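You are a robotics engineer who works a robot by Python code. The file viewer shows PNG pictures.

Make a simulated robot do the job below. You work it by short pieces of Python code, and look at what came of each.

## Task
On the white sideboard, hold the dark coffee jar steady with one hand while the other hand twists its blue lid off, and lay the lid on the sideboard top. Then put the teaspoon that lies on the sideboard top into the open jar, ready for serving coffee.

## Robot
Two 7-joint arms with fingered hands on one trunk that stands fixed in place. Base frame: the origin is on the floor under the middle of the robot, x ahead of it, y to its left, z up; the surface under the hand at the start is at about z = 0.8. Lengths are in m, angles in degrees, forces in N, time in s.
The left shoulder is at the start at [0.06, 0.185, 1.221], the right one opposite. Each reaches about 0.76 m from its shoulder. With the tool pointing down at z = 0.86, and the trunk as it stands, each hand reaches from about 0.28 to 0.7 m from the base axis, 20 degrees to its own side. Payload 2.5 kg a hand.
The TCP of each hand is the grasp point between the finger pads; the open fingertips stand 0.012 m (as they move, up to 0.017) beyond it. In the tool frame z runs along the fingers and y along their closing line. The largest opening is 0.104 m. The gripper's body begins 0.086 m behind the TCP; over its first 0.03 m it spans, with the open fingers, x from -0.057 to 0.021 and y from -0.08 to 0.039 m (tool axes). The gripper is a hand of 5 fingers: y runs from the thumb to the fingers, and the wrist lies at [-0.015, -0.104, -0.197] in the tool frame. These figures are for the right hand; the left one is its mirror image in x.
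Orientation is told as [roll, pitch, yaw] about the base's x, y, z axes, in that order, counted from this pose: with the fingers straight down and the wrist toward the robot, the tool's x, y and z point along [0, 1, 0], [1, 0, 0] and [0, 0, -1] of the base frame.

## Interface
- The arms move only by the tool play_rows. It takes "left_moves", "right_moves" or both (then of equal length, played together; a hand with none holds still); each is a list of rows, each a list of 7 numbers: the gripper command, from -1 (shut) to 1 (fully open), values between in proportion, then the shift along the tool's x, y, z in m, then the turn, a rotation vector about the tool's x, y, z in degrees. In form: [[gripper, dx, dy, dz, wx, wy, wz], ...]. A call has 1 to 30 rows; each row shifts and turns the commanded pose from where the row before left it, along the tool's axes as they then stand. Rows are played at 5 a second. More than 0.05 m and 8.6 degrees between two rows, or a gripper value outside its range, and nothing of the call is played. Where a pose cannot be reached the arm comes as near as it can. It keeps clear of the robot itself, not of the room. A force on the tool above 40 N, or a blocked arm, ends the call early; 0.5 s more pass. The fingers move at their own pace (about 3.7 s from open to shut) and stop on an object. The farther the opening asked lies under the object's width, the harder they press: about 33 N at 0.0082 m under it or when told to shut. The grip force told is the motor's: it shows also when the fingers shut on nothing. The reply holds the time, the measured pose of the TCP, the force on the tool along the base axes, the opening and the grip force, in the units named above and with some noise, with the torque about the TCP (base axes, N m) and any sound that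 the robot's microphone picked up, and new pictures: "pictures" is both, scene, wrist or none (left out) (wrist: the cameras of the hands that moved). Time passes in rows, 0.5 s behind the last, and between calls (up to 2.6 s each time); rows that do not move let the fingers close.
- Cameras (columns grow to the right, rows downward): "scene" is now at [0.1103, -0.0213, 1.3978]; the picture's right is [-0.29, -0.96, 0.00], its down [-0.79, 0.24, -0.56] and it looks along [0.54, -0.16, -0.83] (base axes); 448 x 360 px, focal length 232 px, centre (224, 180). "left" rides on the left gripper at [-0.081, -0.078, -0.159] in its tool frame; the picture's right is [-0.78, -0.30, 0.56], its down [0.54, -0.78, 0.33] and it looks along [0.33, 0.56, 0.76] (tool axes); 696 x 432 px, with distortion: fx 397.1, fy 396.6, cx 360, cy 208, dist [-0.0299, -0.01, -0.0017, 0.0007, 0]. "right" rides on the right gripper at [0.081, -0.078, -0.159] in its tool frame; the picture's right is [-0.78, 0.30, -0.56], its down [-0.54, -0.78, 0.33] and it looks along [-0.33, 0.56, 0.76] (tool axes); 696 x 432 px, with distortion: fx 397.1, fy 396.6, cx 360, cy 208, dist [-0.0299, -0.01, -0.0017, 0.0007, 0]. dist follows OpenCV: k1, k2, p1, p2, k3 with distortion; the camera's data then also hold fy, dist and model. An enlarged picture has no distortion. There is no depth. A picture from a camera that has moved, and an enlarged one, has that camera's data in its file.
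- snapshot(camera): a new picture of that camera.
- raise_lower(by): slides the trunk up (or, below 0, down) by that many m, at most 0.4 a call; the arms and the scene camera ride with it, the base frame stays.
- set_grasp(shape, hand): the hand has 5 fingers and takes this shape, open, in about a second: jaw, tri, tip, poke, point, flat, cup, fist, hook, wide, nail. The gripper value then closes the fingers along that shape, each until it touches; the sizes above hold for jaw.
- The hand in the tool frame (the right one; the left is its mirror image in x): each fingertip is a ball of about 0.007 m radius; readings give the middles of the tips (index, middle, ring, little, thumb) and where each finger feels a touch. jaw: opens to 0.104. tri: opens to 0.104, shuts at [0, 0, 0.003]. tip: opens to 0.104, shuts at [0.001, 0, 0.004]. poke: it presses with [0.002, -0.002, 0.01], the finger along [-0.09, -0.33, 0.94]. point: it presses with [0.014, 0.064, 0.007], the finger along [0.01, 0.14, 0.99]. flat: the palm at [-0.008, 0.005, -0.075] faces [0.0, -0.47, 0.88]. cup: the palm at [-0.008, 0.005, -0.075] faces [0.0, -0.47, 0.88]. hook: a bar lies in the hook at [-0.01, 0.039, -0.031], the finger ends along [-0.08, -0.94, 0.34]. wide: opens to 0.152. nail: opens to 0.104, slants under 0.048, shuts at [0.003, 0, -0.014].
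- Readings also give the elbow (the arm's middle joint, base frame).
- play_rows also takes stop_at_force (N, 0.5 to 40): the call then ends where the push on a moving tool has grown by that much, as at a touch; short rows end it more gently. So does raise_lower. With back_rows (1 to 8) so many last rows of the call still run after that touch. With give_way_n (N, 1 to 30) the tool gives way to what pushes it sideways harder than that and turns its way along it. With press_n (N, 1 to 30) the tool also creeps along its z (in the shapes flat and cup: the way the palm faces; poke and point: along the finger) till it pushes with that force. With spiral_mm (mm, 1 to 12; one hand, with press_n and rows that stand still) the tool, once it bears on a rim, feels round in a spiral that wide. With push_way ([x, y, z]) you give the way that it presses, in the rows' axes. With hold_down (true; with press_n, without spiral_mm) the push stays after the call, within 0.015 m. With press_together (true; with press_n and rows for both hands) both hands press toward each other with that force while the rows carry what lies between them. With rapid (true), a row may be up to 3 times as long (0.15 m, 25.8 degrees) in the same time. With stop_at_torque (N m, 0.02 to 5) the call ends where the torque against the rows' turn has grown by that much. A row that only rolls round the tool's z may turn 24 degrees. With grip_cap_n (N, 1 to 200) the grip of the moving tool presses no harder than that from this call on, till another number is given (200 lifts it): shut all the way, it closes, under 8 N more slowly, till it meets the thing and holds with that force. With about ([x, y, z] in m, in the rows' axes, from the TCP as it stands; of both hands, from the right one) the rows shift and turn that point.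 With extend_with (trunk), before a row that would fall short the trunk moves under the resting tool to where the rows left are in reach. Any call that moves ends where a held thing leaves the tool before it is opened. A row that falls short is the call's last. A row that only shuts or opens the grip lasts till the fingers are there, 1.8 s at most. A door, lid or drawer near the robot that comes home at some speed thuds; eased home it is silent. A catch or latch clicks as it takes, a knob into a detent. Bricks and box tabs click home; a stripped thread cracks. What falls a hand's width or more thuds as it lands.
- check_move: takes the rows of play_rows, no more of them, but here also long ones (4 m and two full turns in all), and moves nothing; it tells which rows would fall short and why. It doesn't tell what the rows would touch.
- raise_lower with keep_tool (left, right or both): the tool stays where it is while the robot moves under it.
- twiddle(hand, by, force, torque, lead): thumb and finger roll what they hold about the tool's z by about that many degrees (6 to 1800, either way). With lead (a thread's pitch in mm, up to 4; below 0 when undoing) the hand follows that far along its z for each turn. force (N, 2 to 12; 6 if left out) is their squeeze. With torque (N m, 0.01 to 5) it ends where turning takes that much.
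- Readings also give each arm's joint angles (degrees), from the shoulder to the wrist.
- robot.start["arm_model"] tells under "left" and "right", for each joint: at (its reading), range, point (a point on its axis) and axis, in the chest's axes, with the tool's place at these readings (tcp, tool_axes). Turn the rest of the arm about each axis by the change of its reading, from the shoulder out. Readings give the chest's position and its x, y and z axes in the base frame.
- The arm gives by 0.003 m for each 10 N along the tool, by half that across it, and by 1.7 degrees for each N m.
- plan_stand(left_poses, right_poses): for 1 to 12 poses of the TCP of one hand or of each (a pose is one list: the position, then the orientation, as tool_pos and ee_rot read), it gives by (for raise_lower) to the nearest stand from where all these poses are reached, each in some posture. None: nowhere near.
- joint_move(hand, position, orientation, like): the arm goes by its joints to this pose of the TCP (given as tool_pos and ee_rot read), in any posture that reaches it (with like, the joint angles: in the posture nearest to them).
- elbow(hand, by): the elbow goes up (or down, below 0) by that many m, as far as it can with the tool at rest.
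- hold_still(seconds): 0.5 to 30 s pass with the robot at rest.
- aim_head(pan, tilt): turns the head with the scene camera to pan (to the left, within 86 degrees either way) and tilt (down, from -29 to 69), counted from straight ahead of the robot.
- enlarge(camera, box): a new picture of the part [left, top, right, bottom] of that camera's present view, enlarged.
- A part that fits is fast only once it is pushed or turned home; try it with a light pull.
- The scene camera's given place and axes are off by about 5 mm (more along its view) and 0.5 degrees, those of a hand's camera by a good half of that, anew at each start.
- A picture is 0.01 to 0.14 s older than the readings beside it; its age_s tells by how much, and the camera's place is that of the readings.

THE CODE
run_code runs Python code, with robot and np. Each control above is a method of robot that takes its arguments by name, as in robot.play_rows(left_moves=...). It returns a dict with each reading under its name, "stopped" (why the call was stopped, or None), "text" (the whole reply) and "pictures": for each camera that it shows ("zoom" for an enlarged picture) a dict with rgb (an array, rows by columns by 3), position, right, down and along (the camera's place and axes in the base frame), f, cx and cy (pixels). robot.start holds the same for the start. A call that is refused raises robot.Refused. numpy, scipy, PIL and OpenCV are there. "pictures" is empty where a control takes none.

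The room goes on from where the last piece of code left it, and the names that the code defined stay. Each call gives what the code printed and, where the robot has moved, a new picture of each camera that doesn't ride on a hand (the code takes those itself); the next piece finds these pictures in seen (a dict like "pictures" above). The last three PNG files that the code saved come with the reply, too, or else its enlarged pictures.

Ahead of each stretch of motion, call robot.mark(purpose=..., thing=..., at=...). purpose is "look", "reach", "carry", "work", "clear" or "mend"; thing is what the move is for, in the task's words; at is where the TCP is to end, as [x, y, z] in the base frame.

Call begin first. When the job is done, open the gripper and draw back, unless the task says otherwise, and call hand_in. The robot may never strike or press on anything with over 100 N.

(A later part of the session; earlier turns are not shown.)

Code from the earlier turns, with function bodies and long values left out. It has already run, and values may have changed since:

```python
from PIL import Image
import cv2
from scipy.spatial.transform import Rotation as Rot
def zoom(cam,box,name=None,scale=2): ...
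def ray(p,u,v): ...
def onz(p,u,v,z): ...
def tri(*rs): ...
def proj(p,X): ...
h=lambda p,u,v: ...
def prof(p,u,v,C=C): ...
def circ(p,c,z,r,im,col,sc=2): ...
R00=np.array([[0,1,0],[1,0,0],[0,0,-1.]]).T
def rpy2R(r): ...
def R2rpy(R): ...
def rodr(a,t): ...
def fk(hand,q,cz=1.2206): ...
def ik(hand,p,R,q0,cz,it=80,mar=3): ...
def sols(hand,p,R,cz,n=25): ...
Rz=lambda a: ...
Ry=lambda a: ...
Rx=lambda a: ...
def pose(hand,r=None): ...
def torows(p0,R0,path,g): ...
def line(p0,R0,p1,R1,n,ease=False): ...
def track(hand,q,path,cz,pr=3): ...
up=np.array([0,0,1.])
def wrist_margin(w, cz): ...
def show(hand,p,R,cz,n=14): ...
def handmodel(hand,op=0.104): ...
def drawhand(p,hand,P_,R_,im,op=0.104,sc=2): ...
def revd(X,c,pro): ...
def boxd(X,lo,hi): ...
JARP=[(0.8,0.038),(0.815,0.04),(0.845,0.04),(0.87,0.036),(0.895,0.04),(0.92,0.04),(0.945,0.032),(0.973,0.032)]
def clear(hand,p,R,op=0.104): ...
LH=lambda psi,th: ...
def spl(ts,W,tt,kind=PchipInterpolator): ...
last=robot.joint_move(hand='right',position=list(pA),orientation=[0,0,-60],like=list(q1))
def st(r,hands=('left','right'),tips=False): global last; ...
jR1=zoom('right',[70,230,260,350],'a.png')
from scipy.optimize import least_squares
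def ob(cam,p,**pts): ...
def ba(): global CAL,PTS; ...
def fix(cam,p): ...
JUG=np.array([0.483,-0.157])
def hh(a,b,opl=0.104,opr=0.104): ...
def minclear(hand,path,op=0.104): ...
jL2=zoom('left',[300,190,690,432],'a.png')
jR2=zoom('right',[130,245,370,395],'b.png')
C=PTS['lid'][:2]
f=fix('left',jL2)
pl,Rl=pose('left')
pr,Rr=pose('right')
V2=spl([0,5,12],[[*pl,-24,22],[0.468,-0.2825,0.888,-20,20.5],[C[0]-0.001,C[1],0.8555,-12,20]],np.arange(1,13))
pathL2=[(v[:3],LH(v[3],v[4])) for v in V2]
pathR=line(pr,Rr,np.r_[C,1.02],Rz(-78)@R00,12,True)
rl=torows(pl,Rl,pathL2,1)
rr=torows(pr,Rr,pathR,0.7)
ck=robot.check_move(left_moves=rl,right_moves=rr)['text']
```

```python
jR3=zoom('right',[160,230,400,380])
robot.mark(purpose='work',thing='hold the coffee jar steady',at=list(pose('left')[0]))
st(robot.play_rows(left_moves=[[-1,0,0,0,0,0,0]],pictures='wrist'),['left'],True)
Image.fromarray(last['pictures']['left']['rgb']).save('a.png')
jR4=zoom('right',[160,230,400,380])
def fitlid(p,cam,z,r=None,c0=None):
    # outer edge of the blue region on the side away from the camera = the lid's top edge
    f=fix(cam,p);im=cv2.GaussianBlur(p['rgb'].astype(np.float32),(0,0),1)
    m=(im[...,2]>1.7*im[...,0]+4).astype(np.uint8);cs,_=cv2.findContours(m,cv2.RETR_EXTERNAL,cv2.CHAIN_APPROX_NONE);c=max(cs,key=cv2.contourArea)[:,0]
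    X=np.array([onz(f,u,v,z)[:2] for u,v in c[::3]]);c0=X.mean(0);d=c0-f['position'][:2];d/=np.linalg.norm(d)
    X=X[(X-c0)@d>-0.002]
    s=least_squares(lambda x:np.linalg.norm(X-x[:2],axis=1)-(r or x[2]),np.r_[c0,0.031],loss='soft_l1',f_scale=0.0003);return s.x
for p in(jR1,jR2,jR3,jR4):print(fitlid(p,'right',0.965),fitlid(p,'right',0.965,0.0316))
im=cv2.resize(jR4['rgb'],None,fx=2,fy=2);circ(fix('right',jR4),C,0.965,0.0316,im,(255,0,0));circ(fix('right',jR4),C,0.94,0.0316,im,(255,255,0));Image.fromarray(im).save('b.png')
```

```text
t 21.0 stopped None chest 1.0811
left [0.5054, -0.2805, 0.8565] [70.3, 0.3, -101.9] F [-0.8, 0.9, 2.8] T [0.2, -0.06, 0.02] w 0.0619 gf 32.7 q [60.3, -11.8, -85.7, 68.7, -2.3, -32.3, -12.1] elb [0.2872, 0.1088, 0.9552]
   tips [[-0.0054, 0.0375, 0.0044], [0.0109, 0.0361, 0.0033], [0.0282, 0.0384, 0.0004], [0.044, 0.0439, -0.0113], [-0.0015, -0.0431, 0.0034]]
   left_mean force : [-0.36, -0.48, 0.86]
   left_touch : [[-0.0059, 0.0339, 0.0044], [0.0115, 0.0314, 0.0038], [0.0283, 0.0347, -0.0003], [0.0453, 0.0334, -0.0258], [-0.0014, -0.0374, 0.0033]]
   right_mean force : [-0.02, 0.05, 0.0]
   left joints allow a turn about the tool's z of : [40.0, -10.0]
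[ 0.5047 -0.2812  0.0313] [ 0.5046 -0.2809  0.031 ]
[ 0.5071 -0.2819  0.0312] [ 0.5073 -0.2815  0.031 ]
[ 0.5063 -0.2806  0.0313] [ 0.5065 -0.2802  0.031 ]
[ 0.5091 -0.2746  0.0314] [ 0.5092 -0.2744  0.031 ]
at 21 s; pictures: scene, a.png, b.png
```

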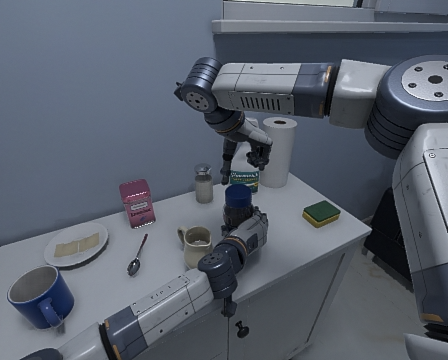

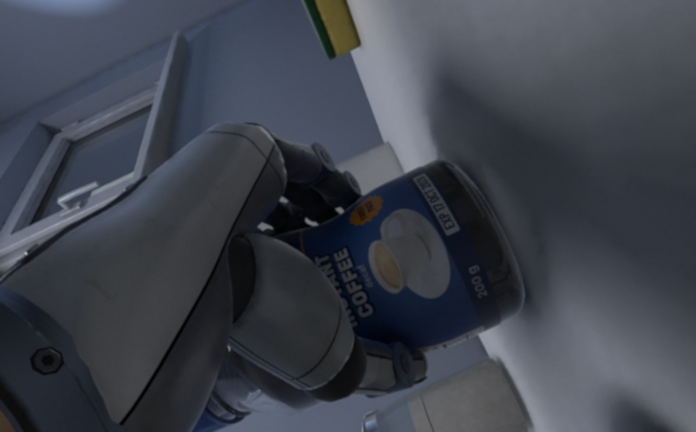

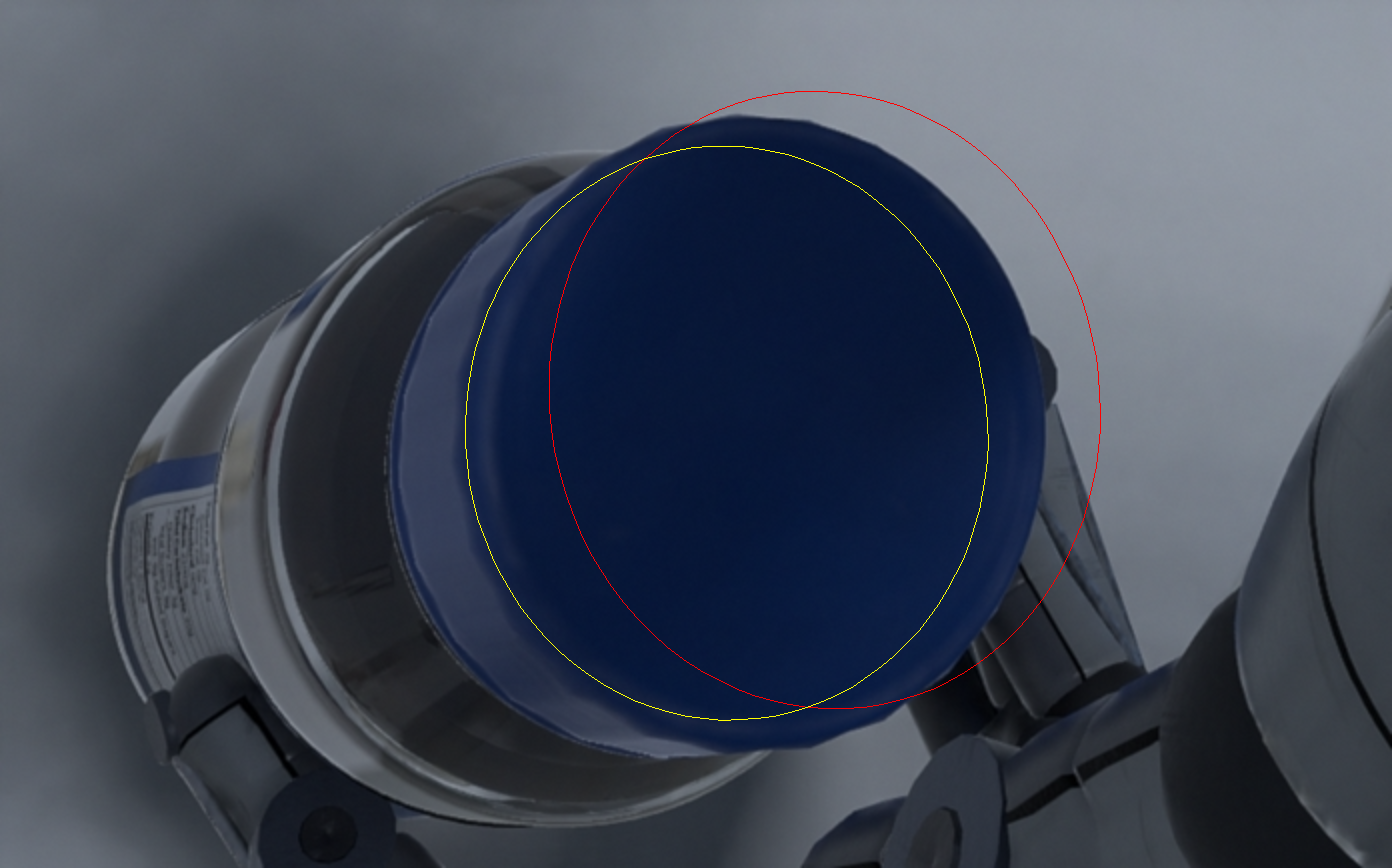

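```python
C=np.array([0.5086,-0.2752])
CMD={'right':(np.array([0.5042,-0.2824,1.0203]),rpy2R([-0.05,0.15,-77.7])),'left':(np.array([0.5047,-0.2817,0.8574]),rpy2R([70.1,0,-102]))}
def go(hand,path,g,check=True,tips=False,**kw):
    rows=torows(*CMD[hand],path,g)
    if check:
        ck=robot.check_move(**{hand+'_moves':rows})['text'];assert ck.startswith('every'),ck
    r=robot.play_rows(**{hand+'_moves':rows},**kw);st(r,tips=tips)
    CMD[hand]=path[-1] if (r['stopped'] is None and 'press_n' not in kw and 'give_way_n' not in kw) else pose(hand,r)
    return r
def grip(hand,g,n=1,**kw):
    return st(robot.play_rows(**{hand+'_moves':[[g,0,0,0,0,0,0]]*n},**kw),tips=True)
robot.mark(purpose='reach',thing='blue lid',at=[*C,0.959])
go('right',line(*CMD['right'],np.r_[C,0.959],Rz(-85)@R00,8,True),0.7)
assert last['stopped'] is None and np.linalg.norm(last['right_force'])<3
grip('right',-1,pictures='wrist')
Image.fromarray(last['pictures']['right']['rgb']).save('a.png')
z=zoom('scene',[180,160,300,256],'b.png')
```

```text
t 23.0 stopped None chest 1.0806
left [0.5041, -0.2814, 0.8575] [70.2, 0.3, -101.9] F [0.4, 0.4, 3.1] T [0.2, -0.09, 0.01] w 0.057 gf 32.6 q [60.4, -11.9, -85.7, 68.8, -2.1, -32.4, -12.1] elb [0.2872, 0.1088, 0.9552]
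right [0.5098, -0.2739, 0.9592] [-0.1, 0.1, -85.0] F [-0.6, -0.5, -0.9] T [0.02, -0.01, -0.02] w 0.0885 gf 0.1 q [121.7, 31.7, -125.7, 79.8, 88.7, -99.2, 122.2] elb [0.2709, -0.3106, 1.1959]
   left_touch : [[-0.0053, 0.0342, 0.0041], [0.0121, 0.0328, 0.004], [0.0294, 0.033, -0.0002], [0.0458, 0.0332, -0.027], [-0.0004, -0.0382, 0.0031]]
   right joints allow a turn about the tool's z of : [50.0, -190.0]
t 25.3 stopped None chest 1.0806
left [0.5043, -0.2814, 0.8575] [70.2, 0.2, -101.9] F [0.8, 1.7, 2.3] T [0.15, -0.03, 0.05] w 0.057 gf 33.8 q [60.4, -11.9, -85.7, 68.7, -2.2, -32.3, -12.1] elb [0.2872, 0.1088, 0.9552]
   tips [[-0.0054, 0.0375, 0.0044], [0.0116, 0.0367, 0.0039], [0.0282, 0.0384, 0.0004], [0.044, 0.0439, -0.0113], [0.0, -0.0429, 0.0024]]
right [0.5095, -0.2739, 0.9591] [-0.1, 0.1, -85.1] F [-0.9, -1.0, -0.3] T [0.01, 0.01, -0.06] w 0.05 gf 33.5 q [121.7, 31.7, -125.7, 79.8, 88.7, -99.3, 122.3] elb [0.2709, -0.3106, 1.1959]
   tips [[0.0087, 0.0359, 0.0041], [-0.0091, 0.0363, 0.0041], [-0.0239, -0.007, -0.0604], [-0.0351, -0.0081, -0.0664], [0.0001, -0.036, 0.0036]]
   left_mean force : [0.25, 1.44, 2.07]
   left_touch : [[-0.0057, 0.034, 0.0036], [0.0127, 0.0308, 0.0041], [0.0289, 0.0328, 0.0008], [0.0456, 0.0324, -0.0264], [-0.0011, -0.0378, 0.0028]]
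   right_mean force : [-0.11, -0.53, 0.15]
   right_touch : [[0.0089, 0.0322, 0.0039], [-0.0063, 0.032, 0.0043], None, None, [0.0008, -0.0329, 0.0026]]
   right joints allow a turn about the tool's z of : [50.0, -190.0]
at 25 s; pictures: scene, a.png, b.png
```

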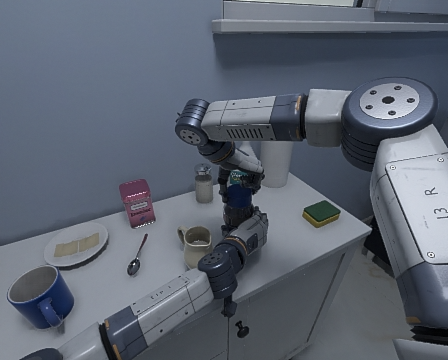

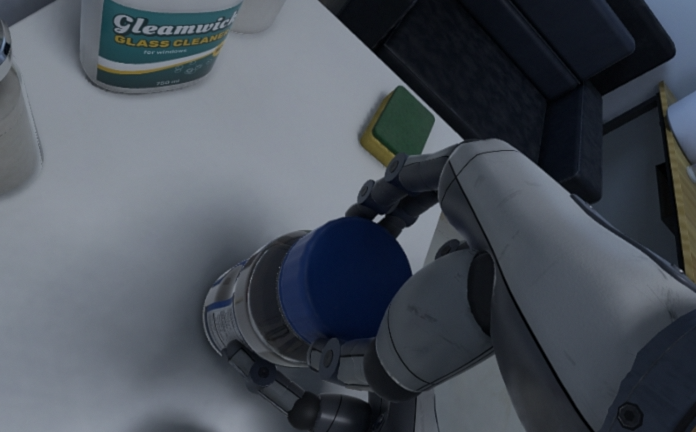

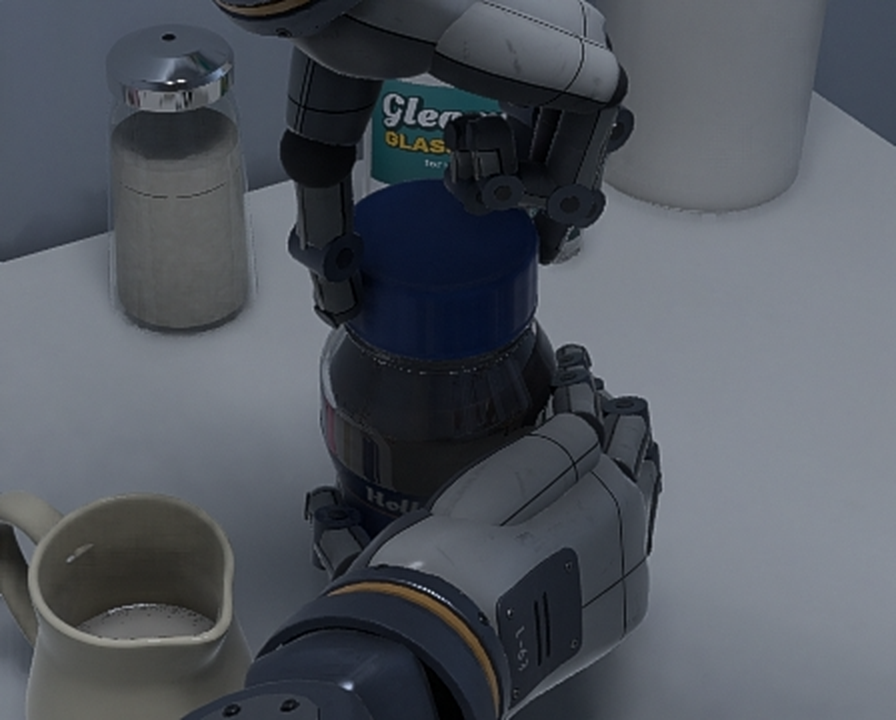

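```python
Lb=robot.snapshot(camera='left')['pictures']['left']['rgb']
def twist(steps,lead=0.004):
    p,R=CMD['right'];a=np.cumsum(steps);return [(p+up*lead*t/360,Rz(t)@R) for t in a]
robot.mark(purpose='work',thing='twist the blue lid off',at=[*C,0.961])
go('right',twist([2,3,4,5,6,7,8]),-1,tips=True,pictures='wrist')
La=robot.snapshot(camera='left')['pictures']['left']['rgb']
Image.fromarray(np.hstack([Lb,La])).save('a.png');Image.fromarray(last['pictures']['right']['rgb']).save('b.png')
```

```text
t 27.4 stopped None chest 1.0813
left [0.5028, -0.2825, 0.8574] [70.3, 0.2, -101.9] F [-0.5, -0.5, 1.4] T [0.18, -0.17, 0.06] w 0.0566 gf 32.6 q [60.1, -12.0, -85.7, 68.7, -2.8, -32.4, -11.9] elb [0.2848, 0.1055, 0.9529]
   tips [[-0.0056, 0.0379, 0.0039], [0.0106, 0.0363, 0.004], [0.0282, 0.0384, 0.0004], [0.0445, 0.0439, -0.0128], [0.0, -0.0429, 0.0024]]
right [0.5099, -0.2735, 0.9592] [-0.1, -0.1, -50.0] F [2.0, 1.0, 0.2] T [0.03, -0.02, -0.06] w 0.0469 gf 32.9 q [125.2, 45.8, -123.0, 97.7, 75.8, -85.0, 97.6] elb [0.2305, -0.3679, 1.187]
   tips [[0.011, 0.0342, 0.004], [-0.0075, 0.0367, 0.0042], [-0.0264, -0.0045, -0.065], [-0.0367, -0.0062, -0.0708], [-0.0078, -0.036, 0.0028]]
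   left_touch : [[-0.0073, 0.0338, 0.0051], [0.0095, 0.0311, 0.0049], [0.0279, 0.034, 0.0], [0.0443, 0.0342, -0.0259], [-0.001, -0.0387, 0.0028]]
   right_touch : [[0.0104, 0.031, 0.0038], [-0.0075, 0.0337, 0.0044], None, None, [-0.007, -0.0309, 0.0024]]
   right joints allow a turn about the tool's z of : [80.0, -150.0]
at 27 s; pictures: scene, a.png, b.png
```

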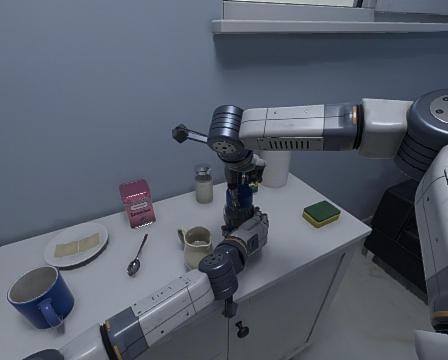

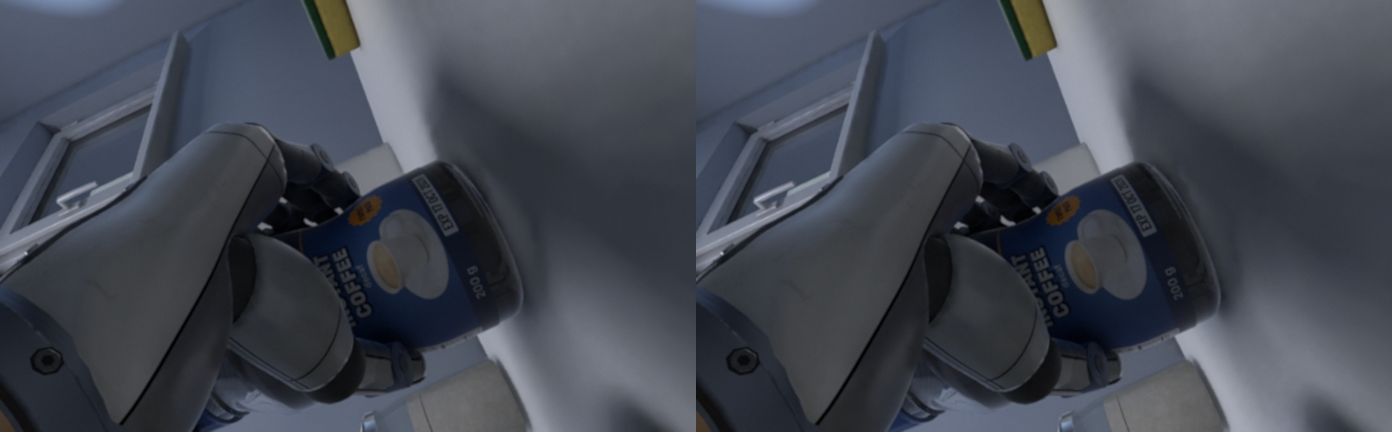

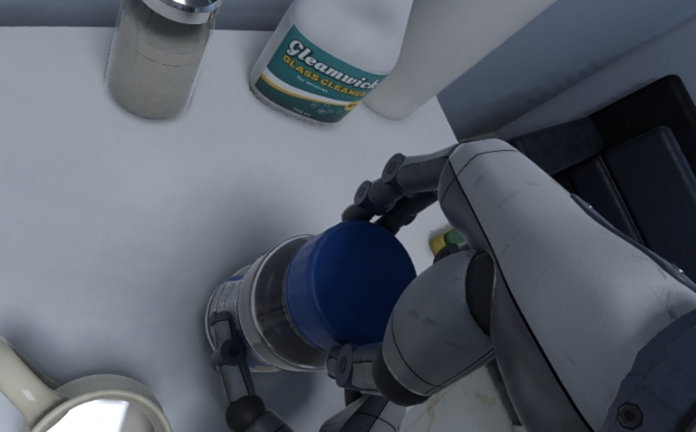

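```python
go('right',twist([5]+[8]*15+[6,4]),-1,tips=True,pictures='wrist')
La=robot.snapshot(camera='left')['pictures']['left']['rgb']
Image.fromarray(np.hstack([La,last['pictures']['right']['rgb']])).save('a.png')
z=zoom('scene',[190,165,290,245],'b.png')
```

```text
t 31.5 stopped None chest 1.0808
left [0.5049, -0.2822, 0.8553] [70.4, 0.5, -101.8] F [2.3, 2.8, 2.3] T [0.28, -0.09, 0.05] w 0.0563 gf 32.8 q [60.5, -11.9, -85.8, 68.7, -2.1, -32.5, -12.2] elb [0.2847, 0.1087, 0.9529]
   tips [[-0.0056, 0.0379, 0.0039], [0.0117, 0.0358, 0.0039], [0.0271, 0.0378, 0.0001], [0.0445, 0.0439, -0.0128], [0.0, -0.0429, 0.0024]]
right [0.5094, -0.2751, 0.96] [-0.2, 0.7, 84.8] F [-0.6, -4.5, -0.2] T [-0.57, 0.1, -0.06] w 0.0479 gf 33.3 q [104.9, 45.8, -101.8, 47.7, 134.4, -91.0, -81.2] elb [0.2541, -0.3651, 1.1293]
   tips [[0.0091, 0.0356, 0.0042], [-0.01, 0.0343, 0.0039], [-0.0264, -0.0045, -0.065], [-0.0367, -0.0062, -0.0708], [0.0009, -0.0371, 0.0032]]
   left_touch : [[-0.0071, 0.0346, 0.0045], [0.0114, 0.0315, 0.0042], [0.0283, 0.0329, -0.0002], [0.0449, 0.0331, -0.0263], [0.0002, -0.0385, 0.0034]]
   right_touch : [[0.0092, 0.031, 0.0041], [-0.0084, 0.0296, 0.004], None, None, [0.0023, -0.0333, 0.0024]]
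   right joints allow a turn about the tool's z of : [220.0, -20.0]
at 31 s; pictures: scene, a.png, b.png
```

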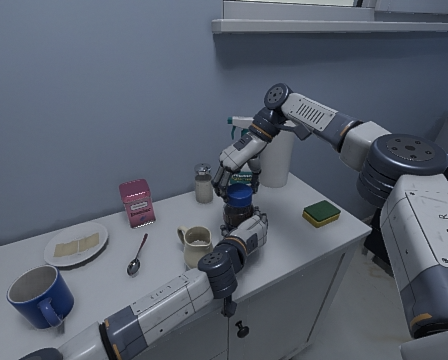

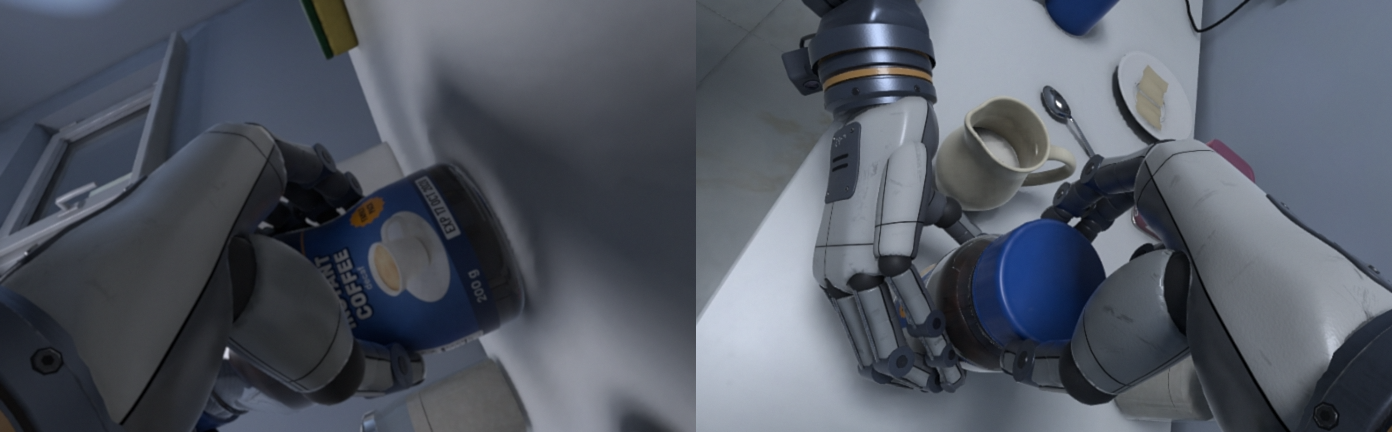

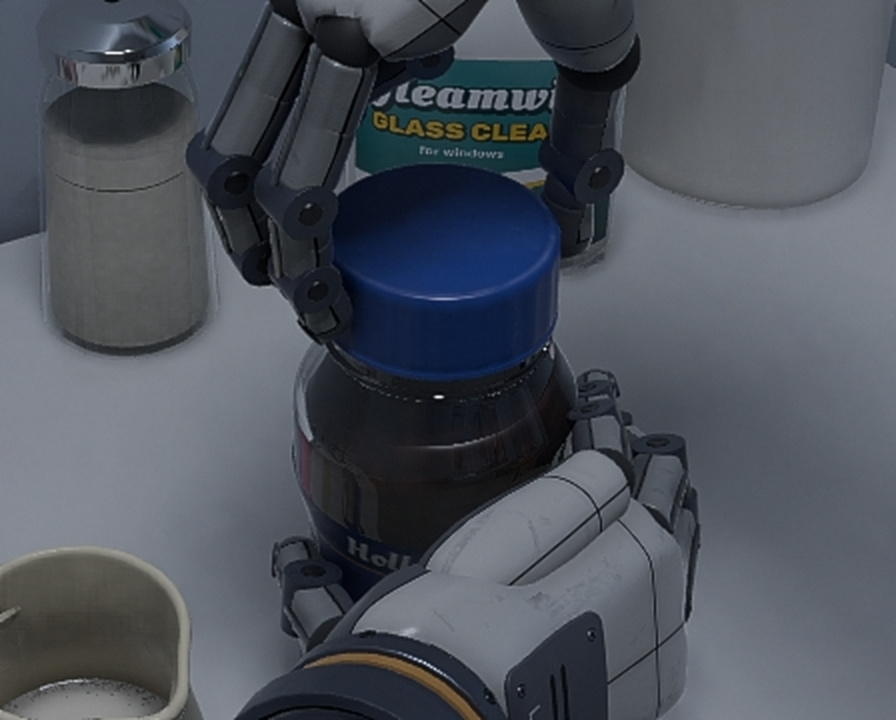

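```python
sR5=zoom('right',[290,70,440,165])
grip('right',0.58)
assert last['right_grip_width']>0.074
AX=np.array([0.006,0.018,1]);AX/=np.linalg.norm(AX)
TILT=Rot.from_rotvec(np.cross(up,AX)).as_matrix()
p=np.array([0.5088,-0.2748,0.9612])
angs=85-np.cumsum([7,14,20,22,22,22,22,20,14,7])
path=[(p,TILT@Rz(a)@R00) for a in angs]
rows=torows(*CMD['right'],path,0.58)
for r_ in rows[1:]: r_[1:6]=[0]*5
ck=robot.check_move(right_moves=rows)['text'];assert ck.startswith('every'),ck
st(robot.play_rows(right_moves=rows));CMD['right']=path[-1]
assert last['stopped'] is None
grip('right',-1,pictures='wrist')
Image.fromarray(last['pictures']['right']['rgb']).save('a.png')
z=zoom('scene',[190,165,290,245],'b.png')
```

```text
t 32.8 stopped None chest 1.0808
left [0.5044, -0.2825, 0.8553] [70.3, 0.4, -102.0] F [0.8, 2.3, 1.4] T [0.26, -0.14, 0.01] w 0.0563 gf 33.5 q [60.5, -11.8, -85.8, 68.7, -2.1, -32.3, -12.2] elb [0.2847, 0.1087, 0.9529]
   tips [[-0.0056, 0.0379, 0.0039], [0.0111, 0.0359, 0.0041], [0.0268, 0.039, -0.0001], [0.0445, 0.0439, -0.0128], [0.0, -0.0429, 0.0024]]
right [0.5091, -0.2744, 0.9608] [0.0, -0.1, 84.8] F [0.0, 0.1, -0.5] T [0.01, 0.03, 0.0] w 0.0821 gf 0.1 q [104.6, 46.0, -101.5, 47.6, 134.9, -91.1, -81.3] elb [0.254, -0.3649, 1.1253]
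   tips [[0.0072, 0.048, 0.0041], [-0.0092, 0.0474, 0.0038], [-0.0243, -0.0061, -0.0584], [-0.0372, -0.0066, -0.0631], [0.0, -0.0499, 0.0031]]
   left_mean force : [1.52, 2.3, 1.54]
   left_touch : [[-0.0072, 0.0333, 0.0048], [0.01, 0.0307, 0.004], [0.0284, 0.0338, 0.0], [0.0462, 0.0343, -0.0275], [0.0002, -0.0387, 0.0029]]
   right_mean force : [-0.55, -1.19, -0.03]
   right joints allow a turn about the tool's z of : [220.0, -20.0]
t 35.5 stopped None chest 1.0809
left [0.504, -0.2812, 0.856] [70.3, 0.4, -102.0] F [0.6, 1.0, 2.6] T [0.31, -0.1, -0.03] w 0.0551 gf 33.0 q [60.4, -11.9, -85.8, 68.6, -2.2, -32.2, -12.2] elb [0.2847, 0.1087, 0.9529]
right [0.5096, -0.2743, 0.9629] [-0.5, -1.0, -85.2] F [0.0, 0.5, -0.1] T [-0.04, -0.01, -0.04] w 0.0822 gf 0.0 q [117.4, 32.9, -118.5, 79.1, 83.5, -104.3, 121.9] elb [0.2748, -0.3182, 1.1821]
   left_touch : [[-0.0069, 0.0341, 0.0048], [0.0107, 0.0312, 0.0042], [0.0282, 0.0339, -0.0002], [0.0462, 0.0345, -0.0266], [-0.0009, -0.0387, 0.0036]]
   right joints allow a turn about the tool's z of : [50.0, -190.0]
t 37.2 stopped None chest 1.0809
left [0.504, -0.2809, 0.8563] [70.3, 0.3, -102.0] F [0.5, 2.7, 3.6] T [0.25, -0.16, -0.04] w 0.0551 gf 33.3 q [60.3, -11.8, -85.8, 68.7, -2.4, -32.2, -12.1] elb [0.2847, 0.1087, 0.9529]
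   tips [[-0.0056, 0.0379, 0.0039], [0.0111, 0.0359, 0.0041], [0.0288, 0.0376, -0.0001], [0.0445, 0.0439, -0.0128], [-0.0009, -0.0435, 0.003]]
right [0.5098, -0.2743, 0.9629] [-0.5, -1.1, -85.0] F [0.2, -0.2, 0.5] T [0.04, -0.01, 0.06] w 0.0496 gf 32.9 q [117.5, 33.0, -118.5, 79.3, 83.4, -104.2, 121.7] elb [0.2748, -0.3182, 1.1821]
   tips [[0.0094, 0.0363, 0.0045], [-0.009, 0.0363, 0.0043], [-0.0248, -0.0069, -0.0612], [-0.0357, -0.0074, -0.066], [0.0007, -0.034, 0.0029]]
   left_mean force : [0.81, 2.36, 3.3]
   left_touch : [[-0.0073, 0.0345, 0.0044], [0.0109, 0.031, 0.0038], [0.0292, 0.0336, 0.0002], [0.0462, 0.0332, -0.0262], [-0.0009, -0.0389, 0.0026]]
   right_mean force : [0.28, -0.58, 0.15]
   right_touch : [[0.0085, 0.0323, 0.0036], [-0.009, 0.033, 0.0038], None, None, [-0.0007, -0.0304, 0.0027]]
   right joints allow a turn about the tool's z of : [50.0, -190.0]
at 37 s; pictures: scene, a.png, b.png
```

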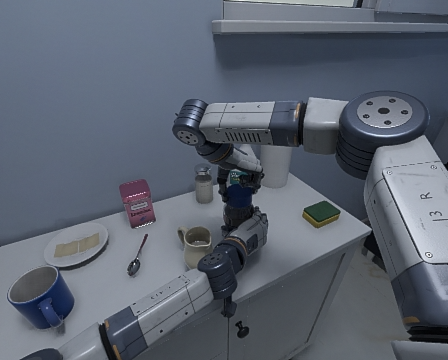

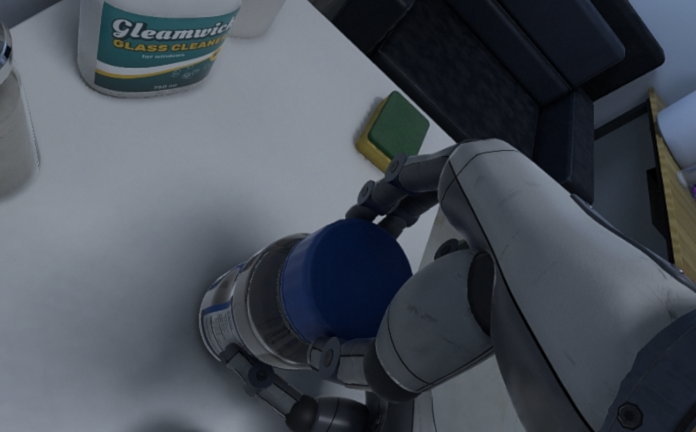

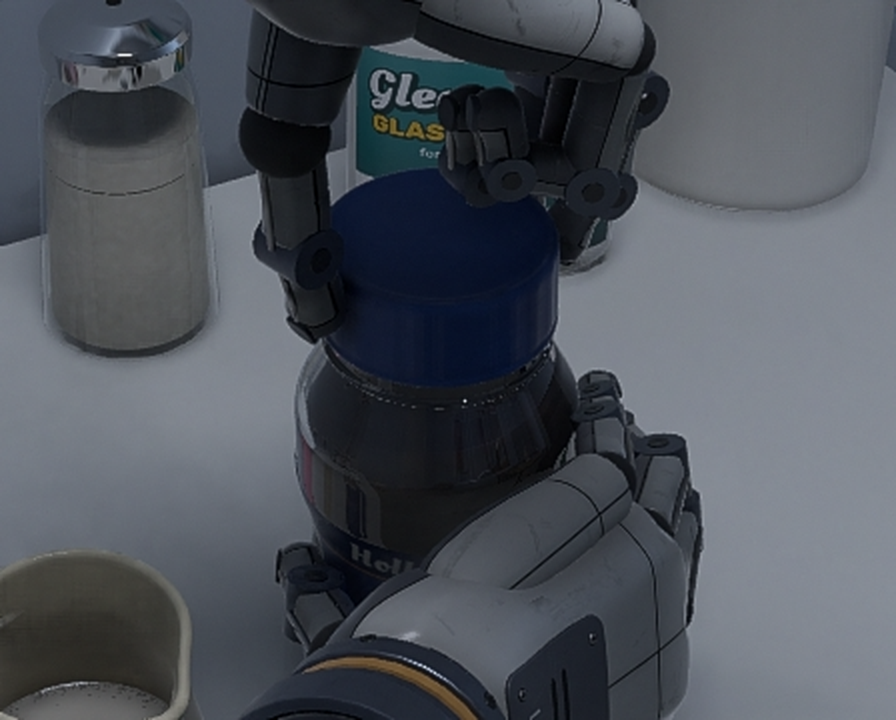

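```python
def twist(steps,lead=0.004):
    p,R=CMD['right'];a=np.cumsum(steps);return [(p-R[:,2]*lead*t/360,R@Rz(-t)) for t in a]
go('right',twist([3,6]+[8]*19+[6,3]),-1)
assert last['stopped'] is None
p,R=CMD['right']
robot.mark(purpose='work',thing='lift the blue lid off',at=list(p+0.008*up))
go('right',line(p,R,p-R[:,2]*0.008,R,6),-1,stop_at_force=5,tips=True,pictures='wrist')
La=robot.snapshot(camera='left')['pictures']['left']['rgb']
Image.fromarray(np.hstack([La,last['pictures']['right']['rgb']])).save('a.png')
z=zoom('scene',[190,165,290,245],'b.png')
```

```text
t 42.2 stopped None chest 1.0805
left [0.5051, -0.2813, 0.8582] [70.2, 0.0, -102.0] F [1.4, 2.8, 5.3] T [0.17, -0.13, -0.01] w 0.0547 gf 32.8 q [60.3, -11.8, -85.6, 68.7, -2.4, -32.1, -11.9] elb [0.2847, 0.1087, 0.9529]
right [0.5088, -0.2742, 0.9654] [0.4, 0.8, 85.0] F [-1.1, -1.7, 0.8] T [0.0, 0.01, 0.01] w 0.0479 gf 33.4 q [103.3, 45.4, -97.7, 46.8, 131.7, -93.0, -80.3] elb [0.2589, -0.3657, 1.1258]
   left_touch : [[-0.0061, 0.034, 0.0056], [0.0112, 0.0311, 0.004], [0.0278, 0.0333, 0.0014], [0.0447, 0.0332, -0.0265], [-0.0006, -0.0385, 0.0022]]
   right_touch : [[0.0079, 0.0316, 0.0039], [-0.0089, 0.032, 0.0044], None, None, [0.0, -0.0314, 0.0028]]
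   right joints allow a turn about the tool's z of : [220.0, -10.0]
t 43.8 stopped None chest 1.0805
left [0.505, -0.2816, 0.8579] [70.2, 0.4, -102.0] F [2.9, 1.1, 4.1] T [0.25, -0.05, 0.02] w 0.0546 gf 33.1 q [60.4, -11.9, -85.7, 68.6, -2.1, -32.2, -12.1] elb [0.2847, 0.1087, 0.9529]
   tips [[-0.0058, 0.0381, 0.0043], [0.0109, 0.0353, 0.0039], [0.028, 0.0371, 0.0004], [0.0439, 0.0426, -0.0124], [-0.0009, -0.0435, 0.003]]
right [0.5097, -0.2736, 0.9724] [0.4, 0.9, 84.9] F [-0.8, -0.1, 0.4] T [-0.01, -0.02, -0.02] w 0.0474 gf 33.4 q [104.1, 44.9, -97.4, 46.2, 131.4, -93.9, -79.7] elb [0.2635, -0.3615, 1.1284]
   tips [[0.009, 0.0335, 0.0041], [-0.0081, 0.0363, 0.0038], [-0.0245, -0.0044, -0.0652], [-0.0366, -0.0058, -0.0705], [0.0013, -0.0355, 0.0033]]
   left_touch : [[-0.0051, 0.0344, 0.0037], [0.0109, 0.0306, 0.0035], [0.0291, 0.0327, -0.0003], [0.0455, 0.0335, -0.0253], [-0.0007, -0.0389, 0.0027]]
   right_touch : [[0.0087, 0.0301, 0.0044], [-0.0085, 0.0321, 0.0036], None, None, [0.001, -0.0317, 0.003]]
   right joints allow a turn about the tool's z of : [210.0, -10.0]
at 44 s; pictures: scene, a.png, b.png
```

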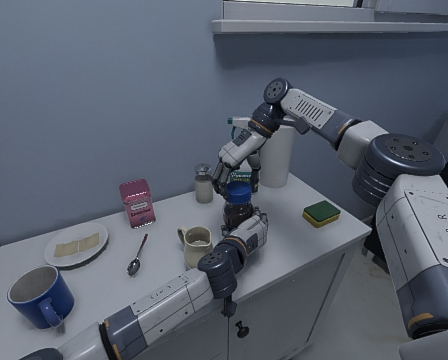

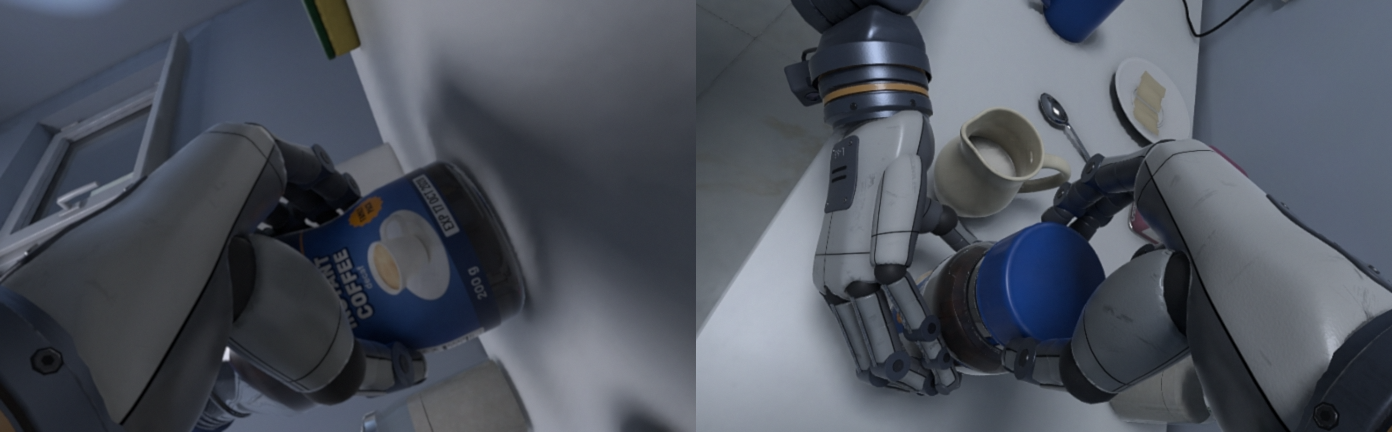

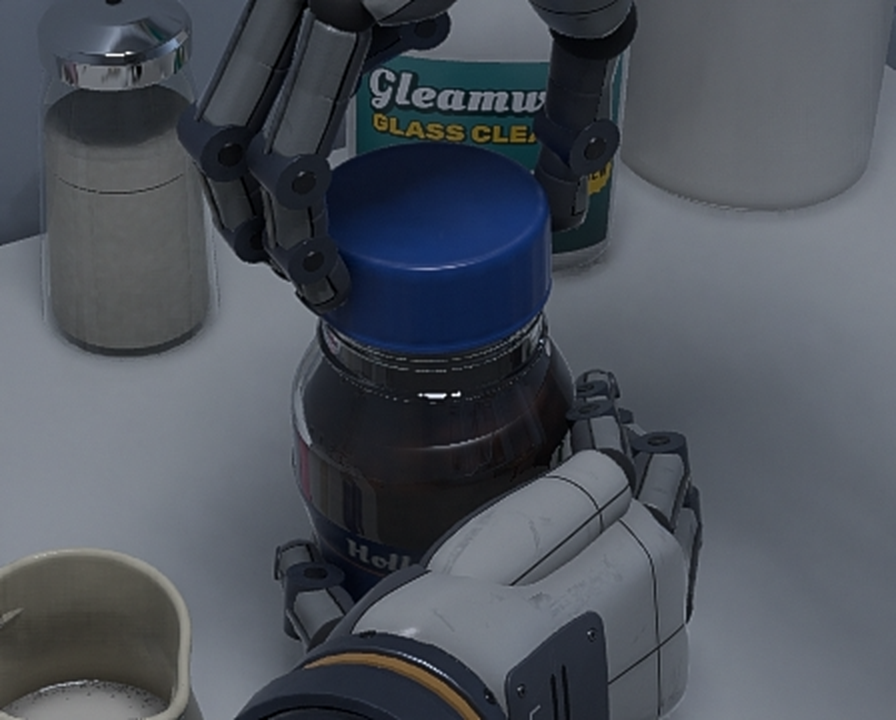

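```python
p,R=CMD['right']
LID=np.array([0.505,-0.425])
W=[[*p,85,1],[p[0],p[1],1.002,84,1],[0.508,-0.32,1.014,68,.8],[0.506,-0.41,0.97,36,.3],[*LID,0.89,22,0],[*LID,0.829,20,0]]
V=spl([0,4,8,14,19,24],W,np.arange(1,25))
path=[(v[:3],Rot.from_rotvec(np.cross(up,AX)*v[4]).as_matrix()@Rz(v[3])@R00) for v in V]
print([hh(pose('left'),b,0.075,0.06) for b in path]);print([round(float(revd(np.array([b[0]-0.022*up]),C,JARP[:-1]+[(0.964,0.029)])[0]),3) for b in path]);print(V[:12])
assert min(hh(pose('left'),b,0.075,0.06) for b in path)>0.03
robot.mark(purpose='carry',thing='blue lid to the sideboard top',at=[*LID,0.82])
go('right',path,-1)
assert last['stopped'] is None
p,R=CMD['right']
go('right',line(p,R,p-0.016*up,R,11),-1,stop_at_force=2,tips=True,pictures='wrist')
Image.fromarray(last['pictures']['right']['rgb']).save('a.png')
oS=zoom('scene',[200,170,320,266],'b.png')
Image.fromarray(robot.snapshot(camera='left')['pictures']['left']['rgb']).save('c.png')
```

```text
[0.057, 0.065, 0.071, 0.075, 0.078, 0.082, 0.086, 0.089, 0.09, 0.087, 0.083, 0.081, 0.08, 0.079, 0.077, 0.074, 0.073, 0.07, 0.07, 0.068, 0.067, 0.066, 0.065, 0.063]
[0.001, 0.003, 0.011, 0.016, 0.02, 0.024, 0.027, 0.032, 0.04, 0.053, 0.068, 0.083, 0.094, 0.099, 0.101, 0.104, 0.107, 0.11, 0.112, 0.11, 0.11, 0.11, 0.11, 0.11]
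[[ 0.5089 -0.2746  0.9808 84.932   1.    ]
 [ 0.5089 -0.2746  0.9894 84.7353  1.    ]
 [ 0.5089 -0.2746  0.9966 84.421   1.    ]
 [ 0.5089 -0.2746  1.002  84.      1.    ]
 [ 0.5088 -0.2793  1.0063 82.0844  0.9803]
 [ 0.5086 -0.2909  1.0102 78.0289  0.9307]
 [ 0.5083 -0.3057  1.0129 72.9589  0.8658]
 [ 0.508  -0.32    1.014  68.      0.8   ]
 [ 0.5077 -0.3349  1.0122 62.9902  0.7299]
 [ 0.5074 -0.3525  1.0071 57.2953  0.6466]
 [ 0.507  -0.3709  0.9996 51.3321  0.556 ]
 [ 0.5066 -0.388   0.9904 45.5173  0.464 ]]
t 49.2 stopped None chest 1.0821
left [0.5048, -0.2827, 0.8582] [70.3, 0.4, -102.0] F [-0.7, 0.2, 2.6] T [0.22, -0.13, 0.02] w 0.0545 gf 33.1 q [60.4, -11.9, -85.7, 68.8, -2.2, -32.3, -12.1] elb [0.2879, 0.1083, 0.9531]
right [0.5046, -0.4243, 0.8289] [0.0, 0.1, 19.9] F [0.0, 0.2, -0.4] T [-0.02, -0.02, 0.02] w 0.0474 gf 33.2 q [96.9, 72.0, -112.1, 69.2, 118.5, -43.9, -35.0] elb [0.1627, -0.4371, 1.0849]
   left_touch : [[-0.0065, 0.0347, 0.0039], [0.0111, 0.0316, 0.0056], [0.0279, 0.034, 0.0003], [0.0465, 0.0344, -0.0259], [0.0, -0.0388, 0.0035]]
   right_touch : [[0.0079, 0.0306, 0.0037], [-0.0076, 0.032, 0.0044], None, None, [0.0007, -0.032, 0.0028]]
   right joints allow a turn about the tool's z of : [150.0, -40.0]
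t 51.5 stopped stopped in row 9 (right hand): the force on the tool changed by as much as was asked; the commanded pose now lies on the row's line, as far along as the tool got chest 1.082
left [0.5049, -0.2822, 0.8586] [70.4, 0.9, -101.9] F [0.7, 0.4, 1.2] T [0.21, -0.09, -0.03] w 0.0547 gf 32.8 q [60.7, -11.8, -86.0, 68.9, -1.8, -32.7, -12.5] elb [0.2884, 0.1104, 0.9552]
   tips [[-0.0051, 0.0372, 0.0041], [0.0115, 0.0357, 0.0043], [0.0285, 0.0374, -0.0002], [0.0431, 0.0423, -0.0114], [-0.0005, -0.043, 0.0031]]
right [0.5051, -0.4234, 0.8212] [-0.1, 0.0, 19.9] F [0.0, 0.5, 1.6] T [0.01, -0.04, -0.01] w 0.0474 gf 32.9 q [95.4, 71.9, -111.7, 69.0, 119.0, -42.7, -35.7] elb [0.161, -0.4358, 1.0828]
   tips [[0.009, 0.0335, 0.0041], [-0.0091, 0.0364, 0.0044], [-0.0245, -0.0044, -0.0652], [-0.0366, -0.0058, -0.0705], [0.0013, -0.0355, 0.0033]]
   left_touch : [[-0.0059, 0.0352, 0.0044], [0.0108, 0.0324, 0.0045], [0.0284, 0.0345, 0.0], [0.0456, 0.0331, -0.026], [-0.0014, -0.0379, 0.0027]]
   right_touch : [[0.0061, 0.0306, 0.0037], [-0.0077, 0.0322, 0.0038], None, None, [-0.0008, -0.0314, 0.0024]]
   right joints allow a turn about the tool's z of : [150.0, -30.0]
   stopped in row 9 (right hand) : the force on the tool changed by as much as was asked; the commanded pose now lies on the row's line, as far along as the tool got
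at 51 s; pictures: scene, a.png, b.png, c.png
```

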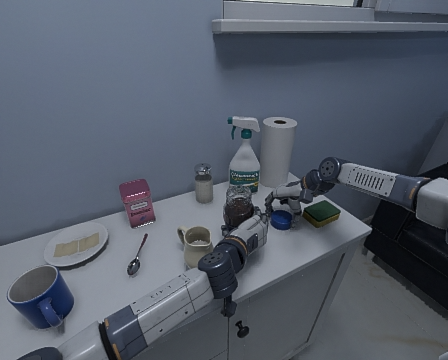

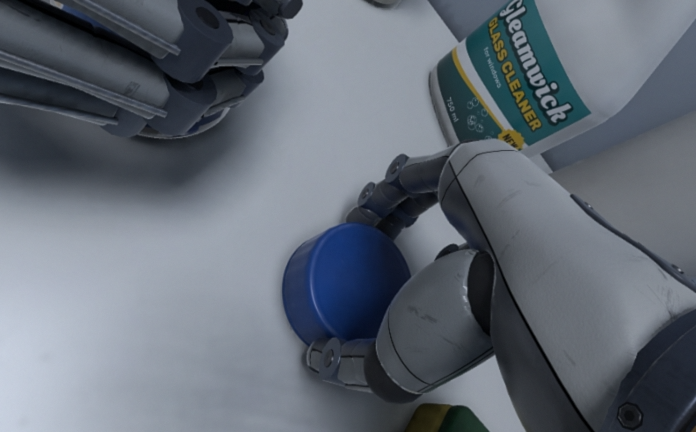

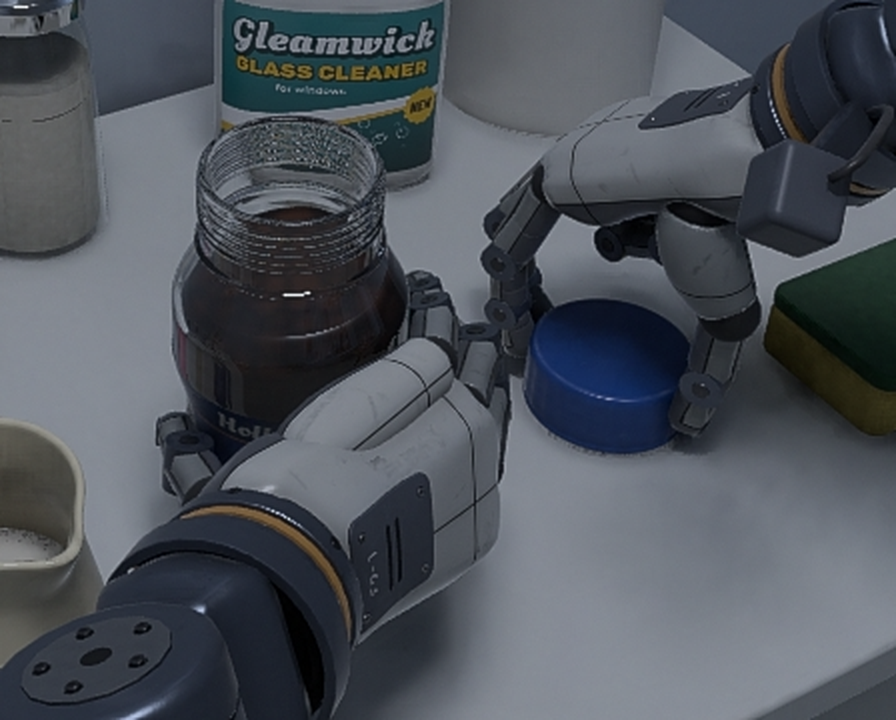

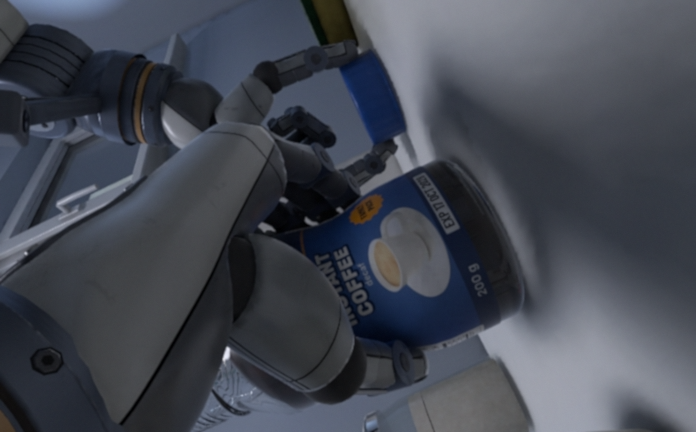

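```python
robot.mark(purpose='clear',thing='let go of the blue lid and the coffee jar',at=list(pose('right')[0]))
st(robot.play_rows(left_moves=[[1,0,0,0,0,0,0]],right_moves=[[0.8,0,0,0,0,0,0]],pictures='wrist'),tips=True)
Image.fromarray(np.hstack([last['pictures']['left']['rgb'],last['pictures']['right']['rgb']])).save('a.png')
oS=zoom('scene',[200,175,280,240],'b.png')
jL6=zoom('left',[230,150,560,355],'c.png')
```

```text
t 53.2 stopped None chest 1.0821
left [0.5049, -0.2822, 0.8584] [70.2, 0.4, -101.9] F [0.0, 0.6, -0.1] T [0.02, 0.01, 0.05] w 0.0956 gf 0.1 q [60.5, -11.7, -85.8, 69.0, -2.1, -32.5, -12.2] elb [0.2856, 0.1088, 0.9557]
   tips [[-0.0056, 0.0587, 0.003], [0.0109, 0.0589, 0.004], [0.0281, 0.0595, -0.0006], [0.0415, 0.0549, -0.0181], [0.0006, -0.0589, 0.0012]]
right [0.5032, -0.4244, 0.8196] [0.0, 0.1, 19.9] F [-0.2, 0.3, 0.2] T [0.0, 0.02, 0.02] w 0.0935 gf 0.2 q [95.2, 71.8, -111.7, 68.8, 119.2, -42.8, -36.0] elb [0.1627, -0.4363, 1.0813]
   tips [[0.0088, 0.0545, 0.0038], [-0.0091, 0.0538, 0.0038], [-0.0248, -0.007, -0.0576], [-0.0364, -0.0077, -0.0619], [-0.0003, -0.0544, 0.0031]]
   left_mean force : [0.11, -0.25, 0.13]
   right_mean force : [0.1, 0.09, 0.52]
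   left joints allow a turn about the tool's z of : [40.0, -10.0]
   right joints allow a turn about the tool's z of : [150.0, -30.0]
at 54 s; pictures: scene, a.png, b.png, c.png
```

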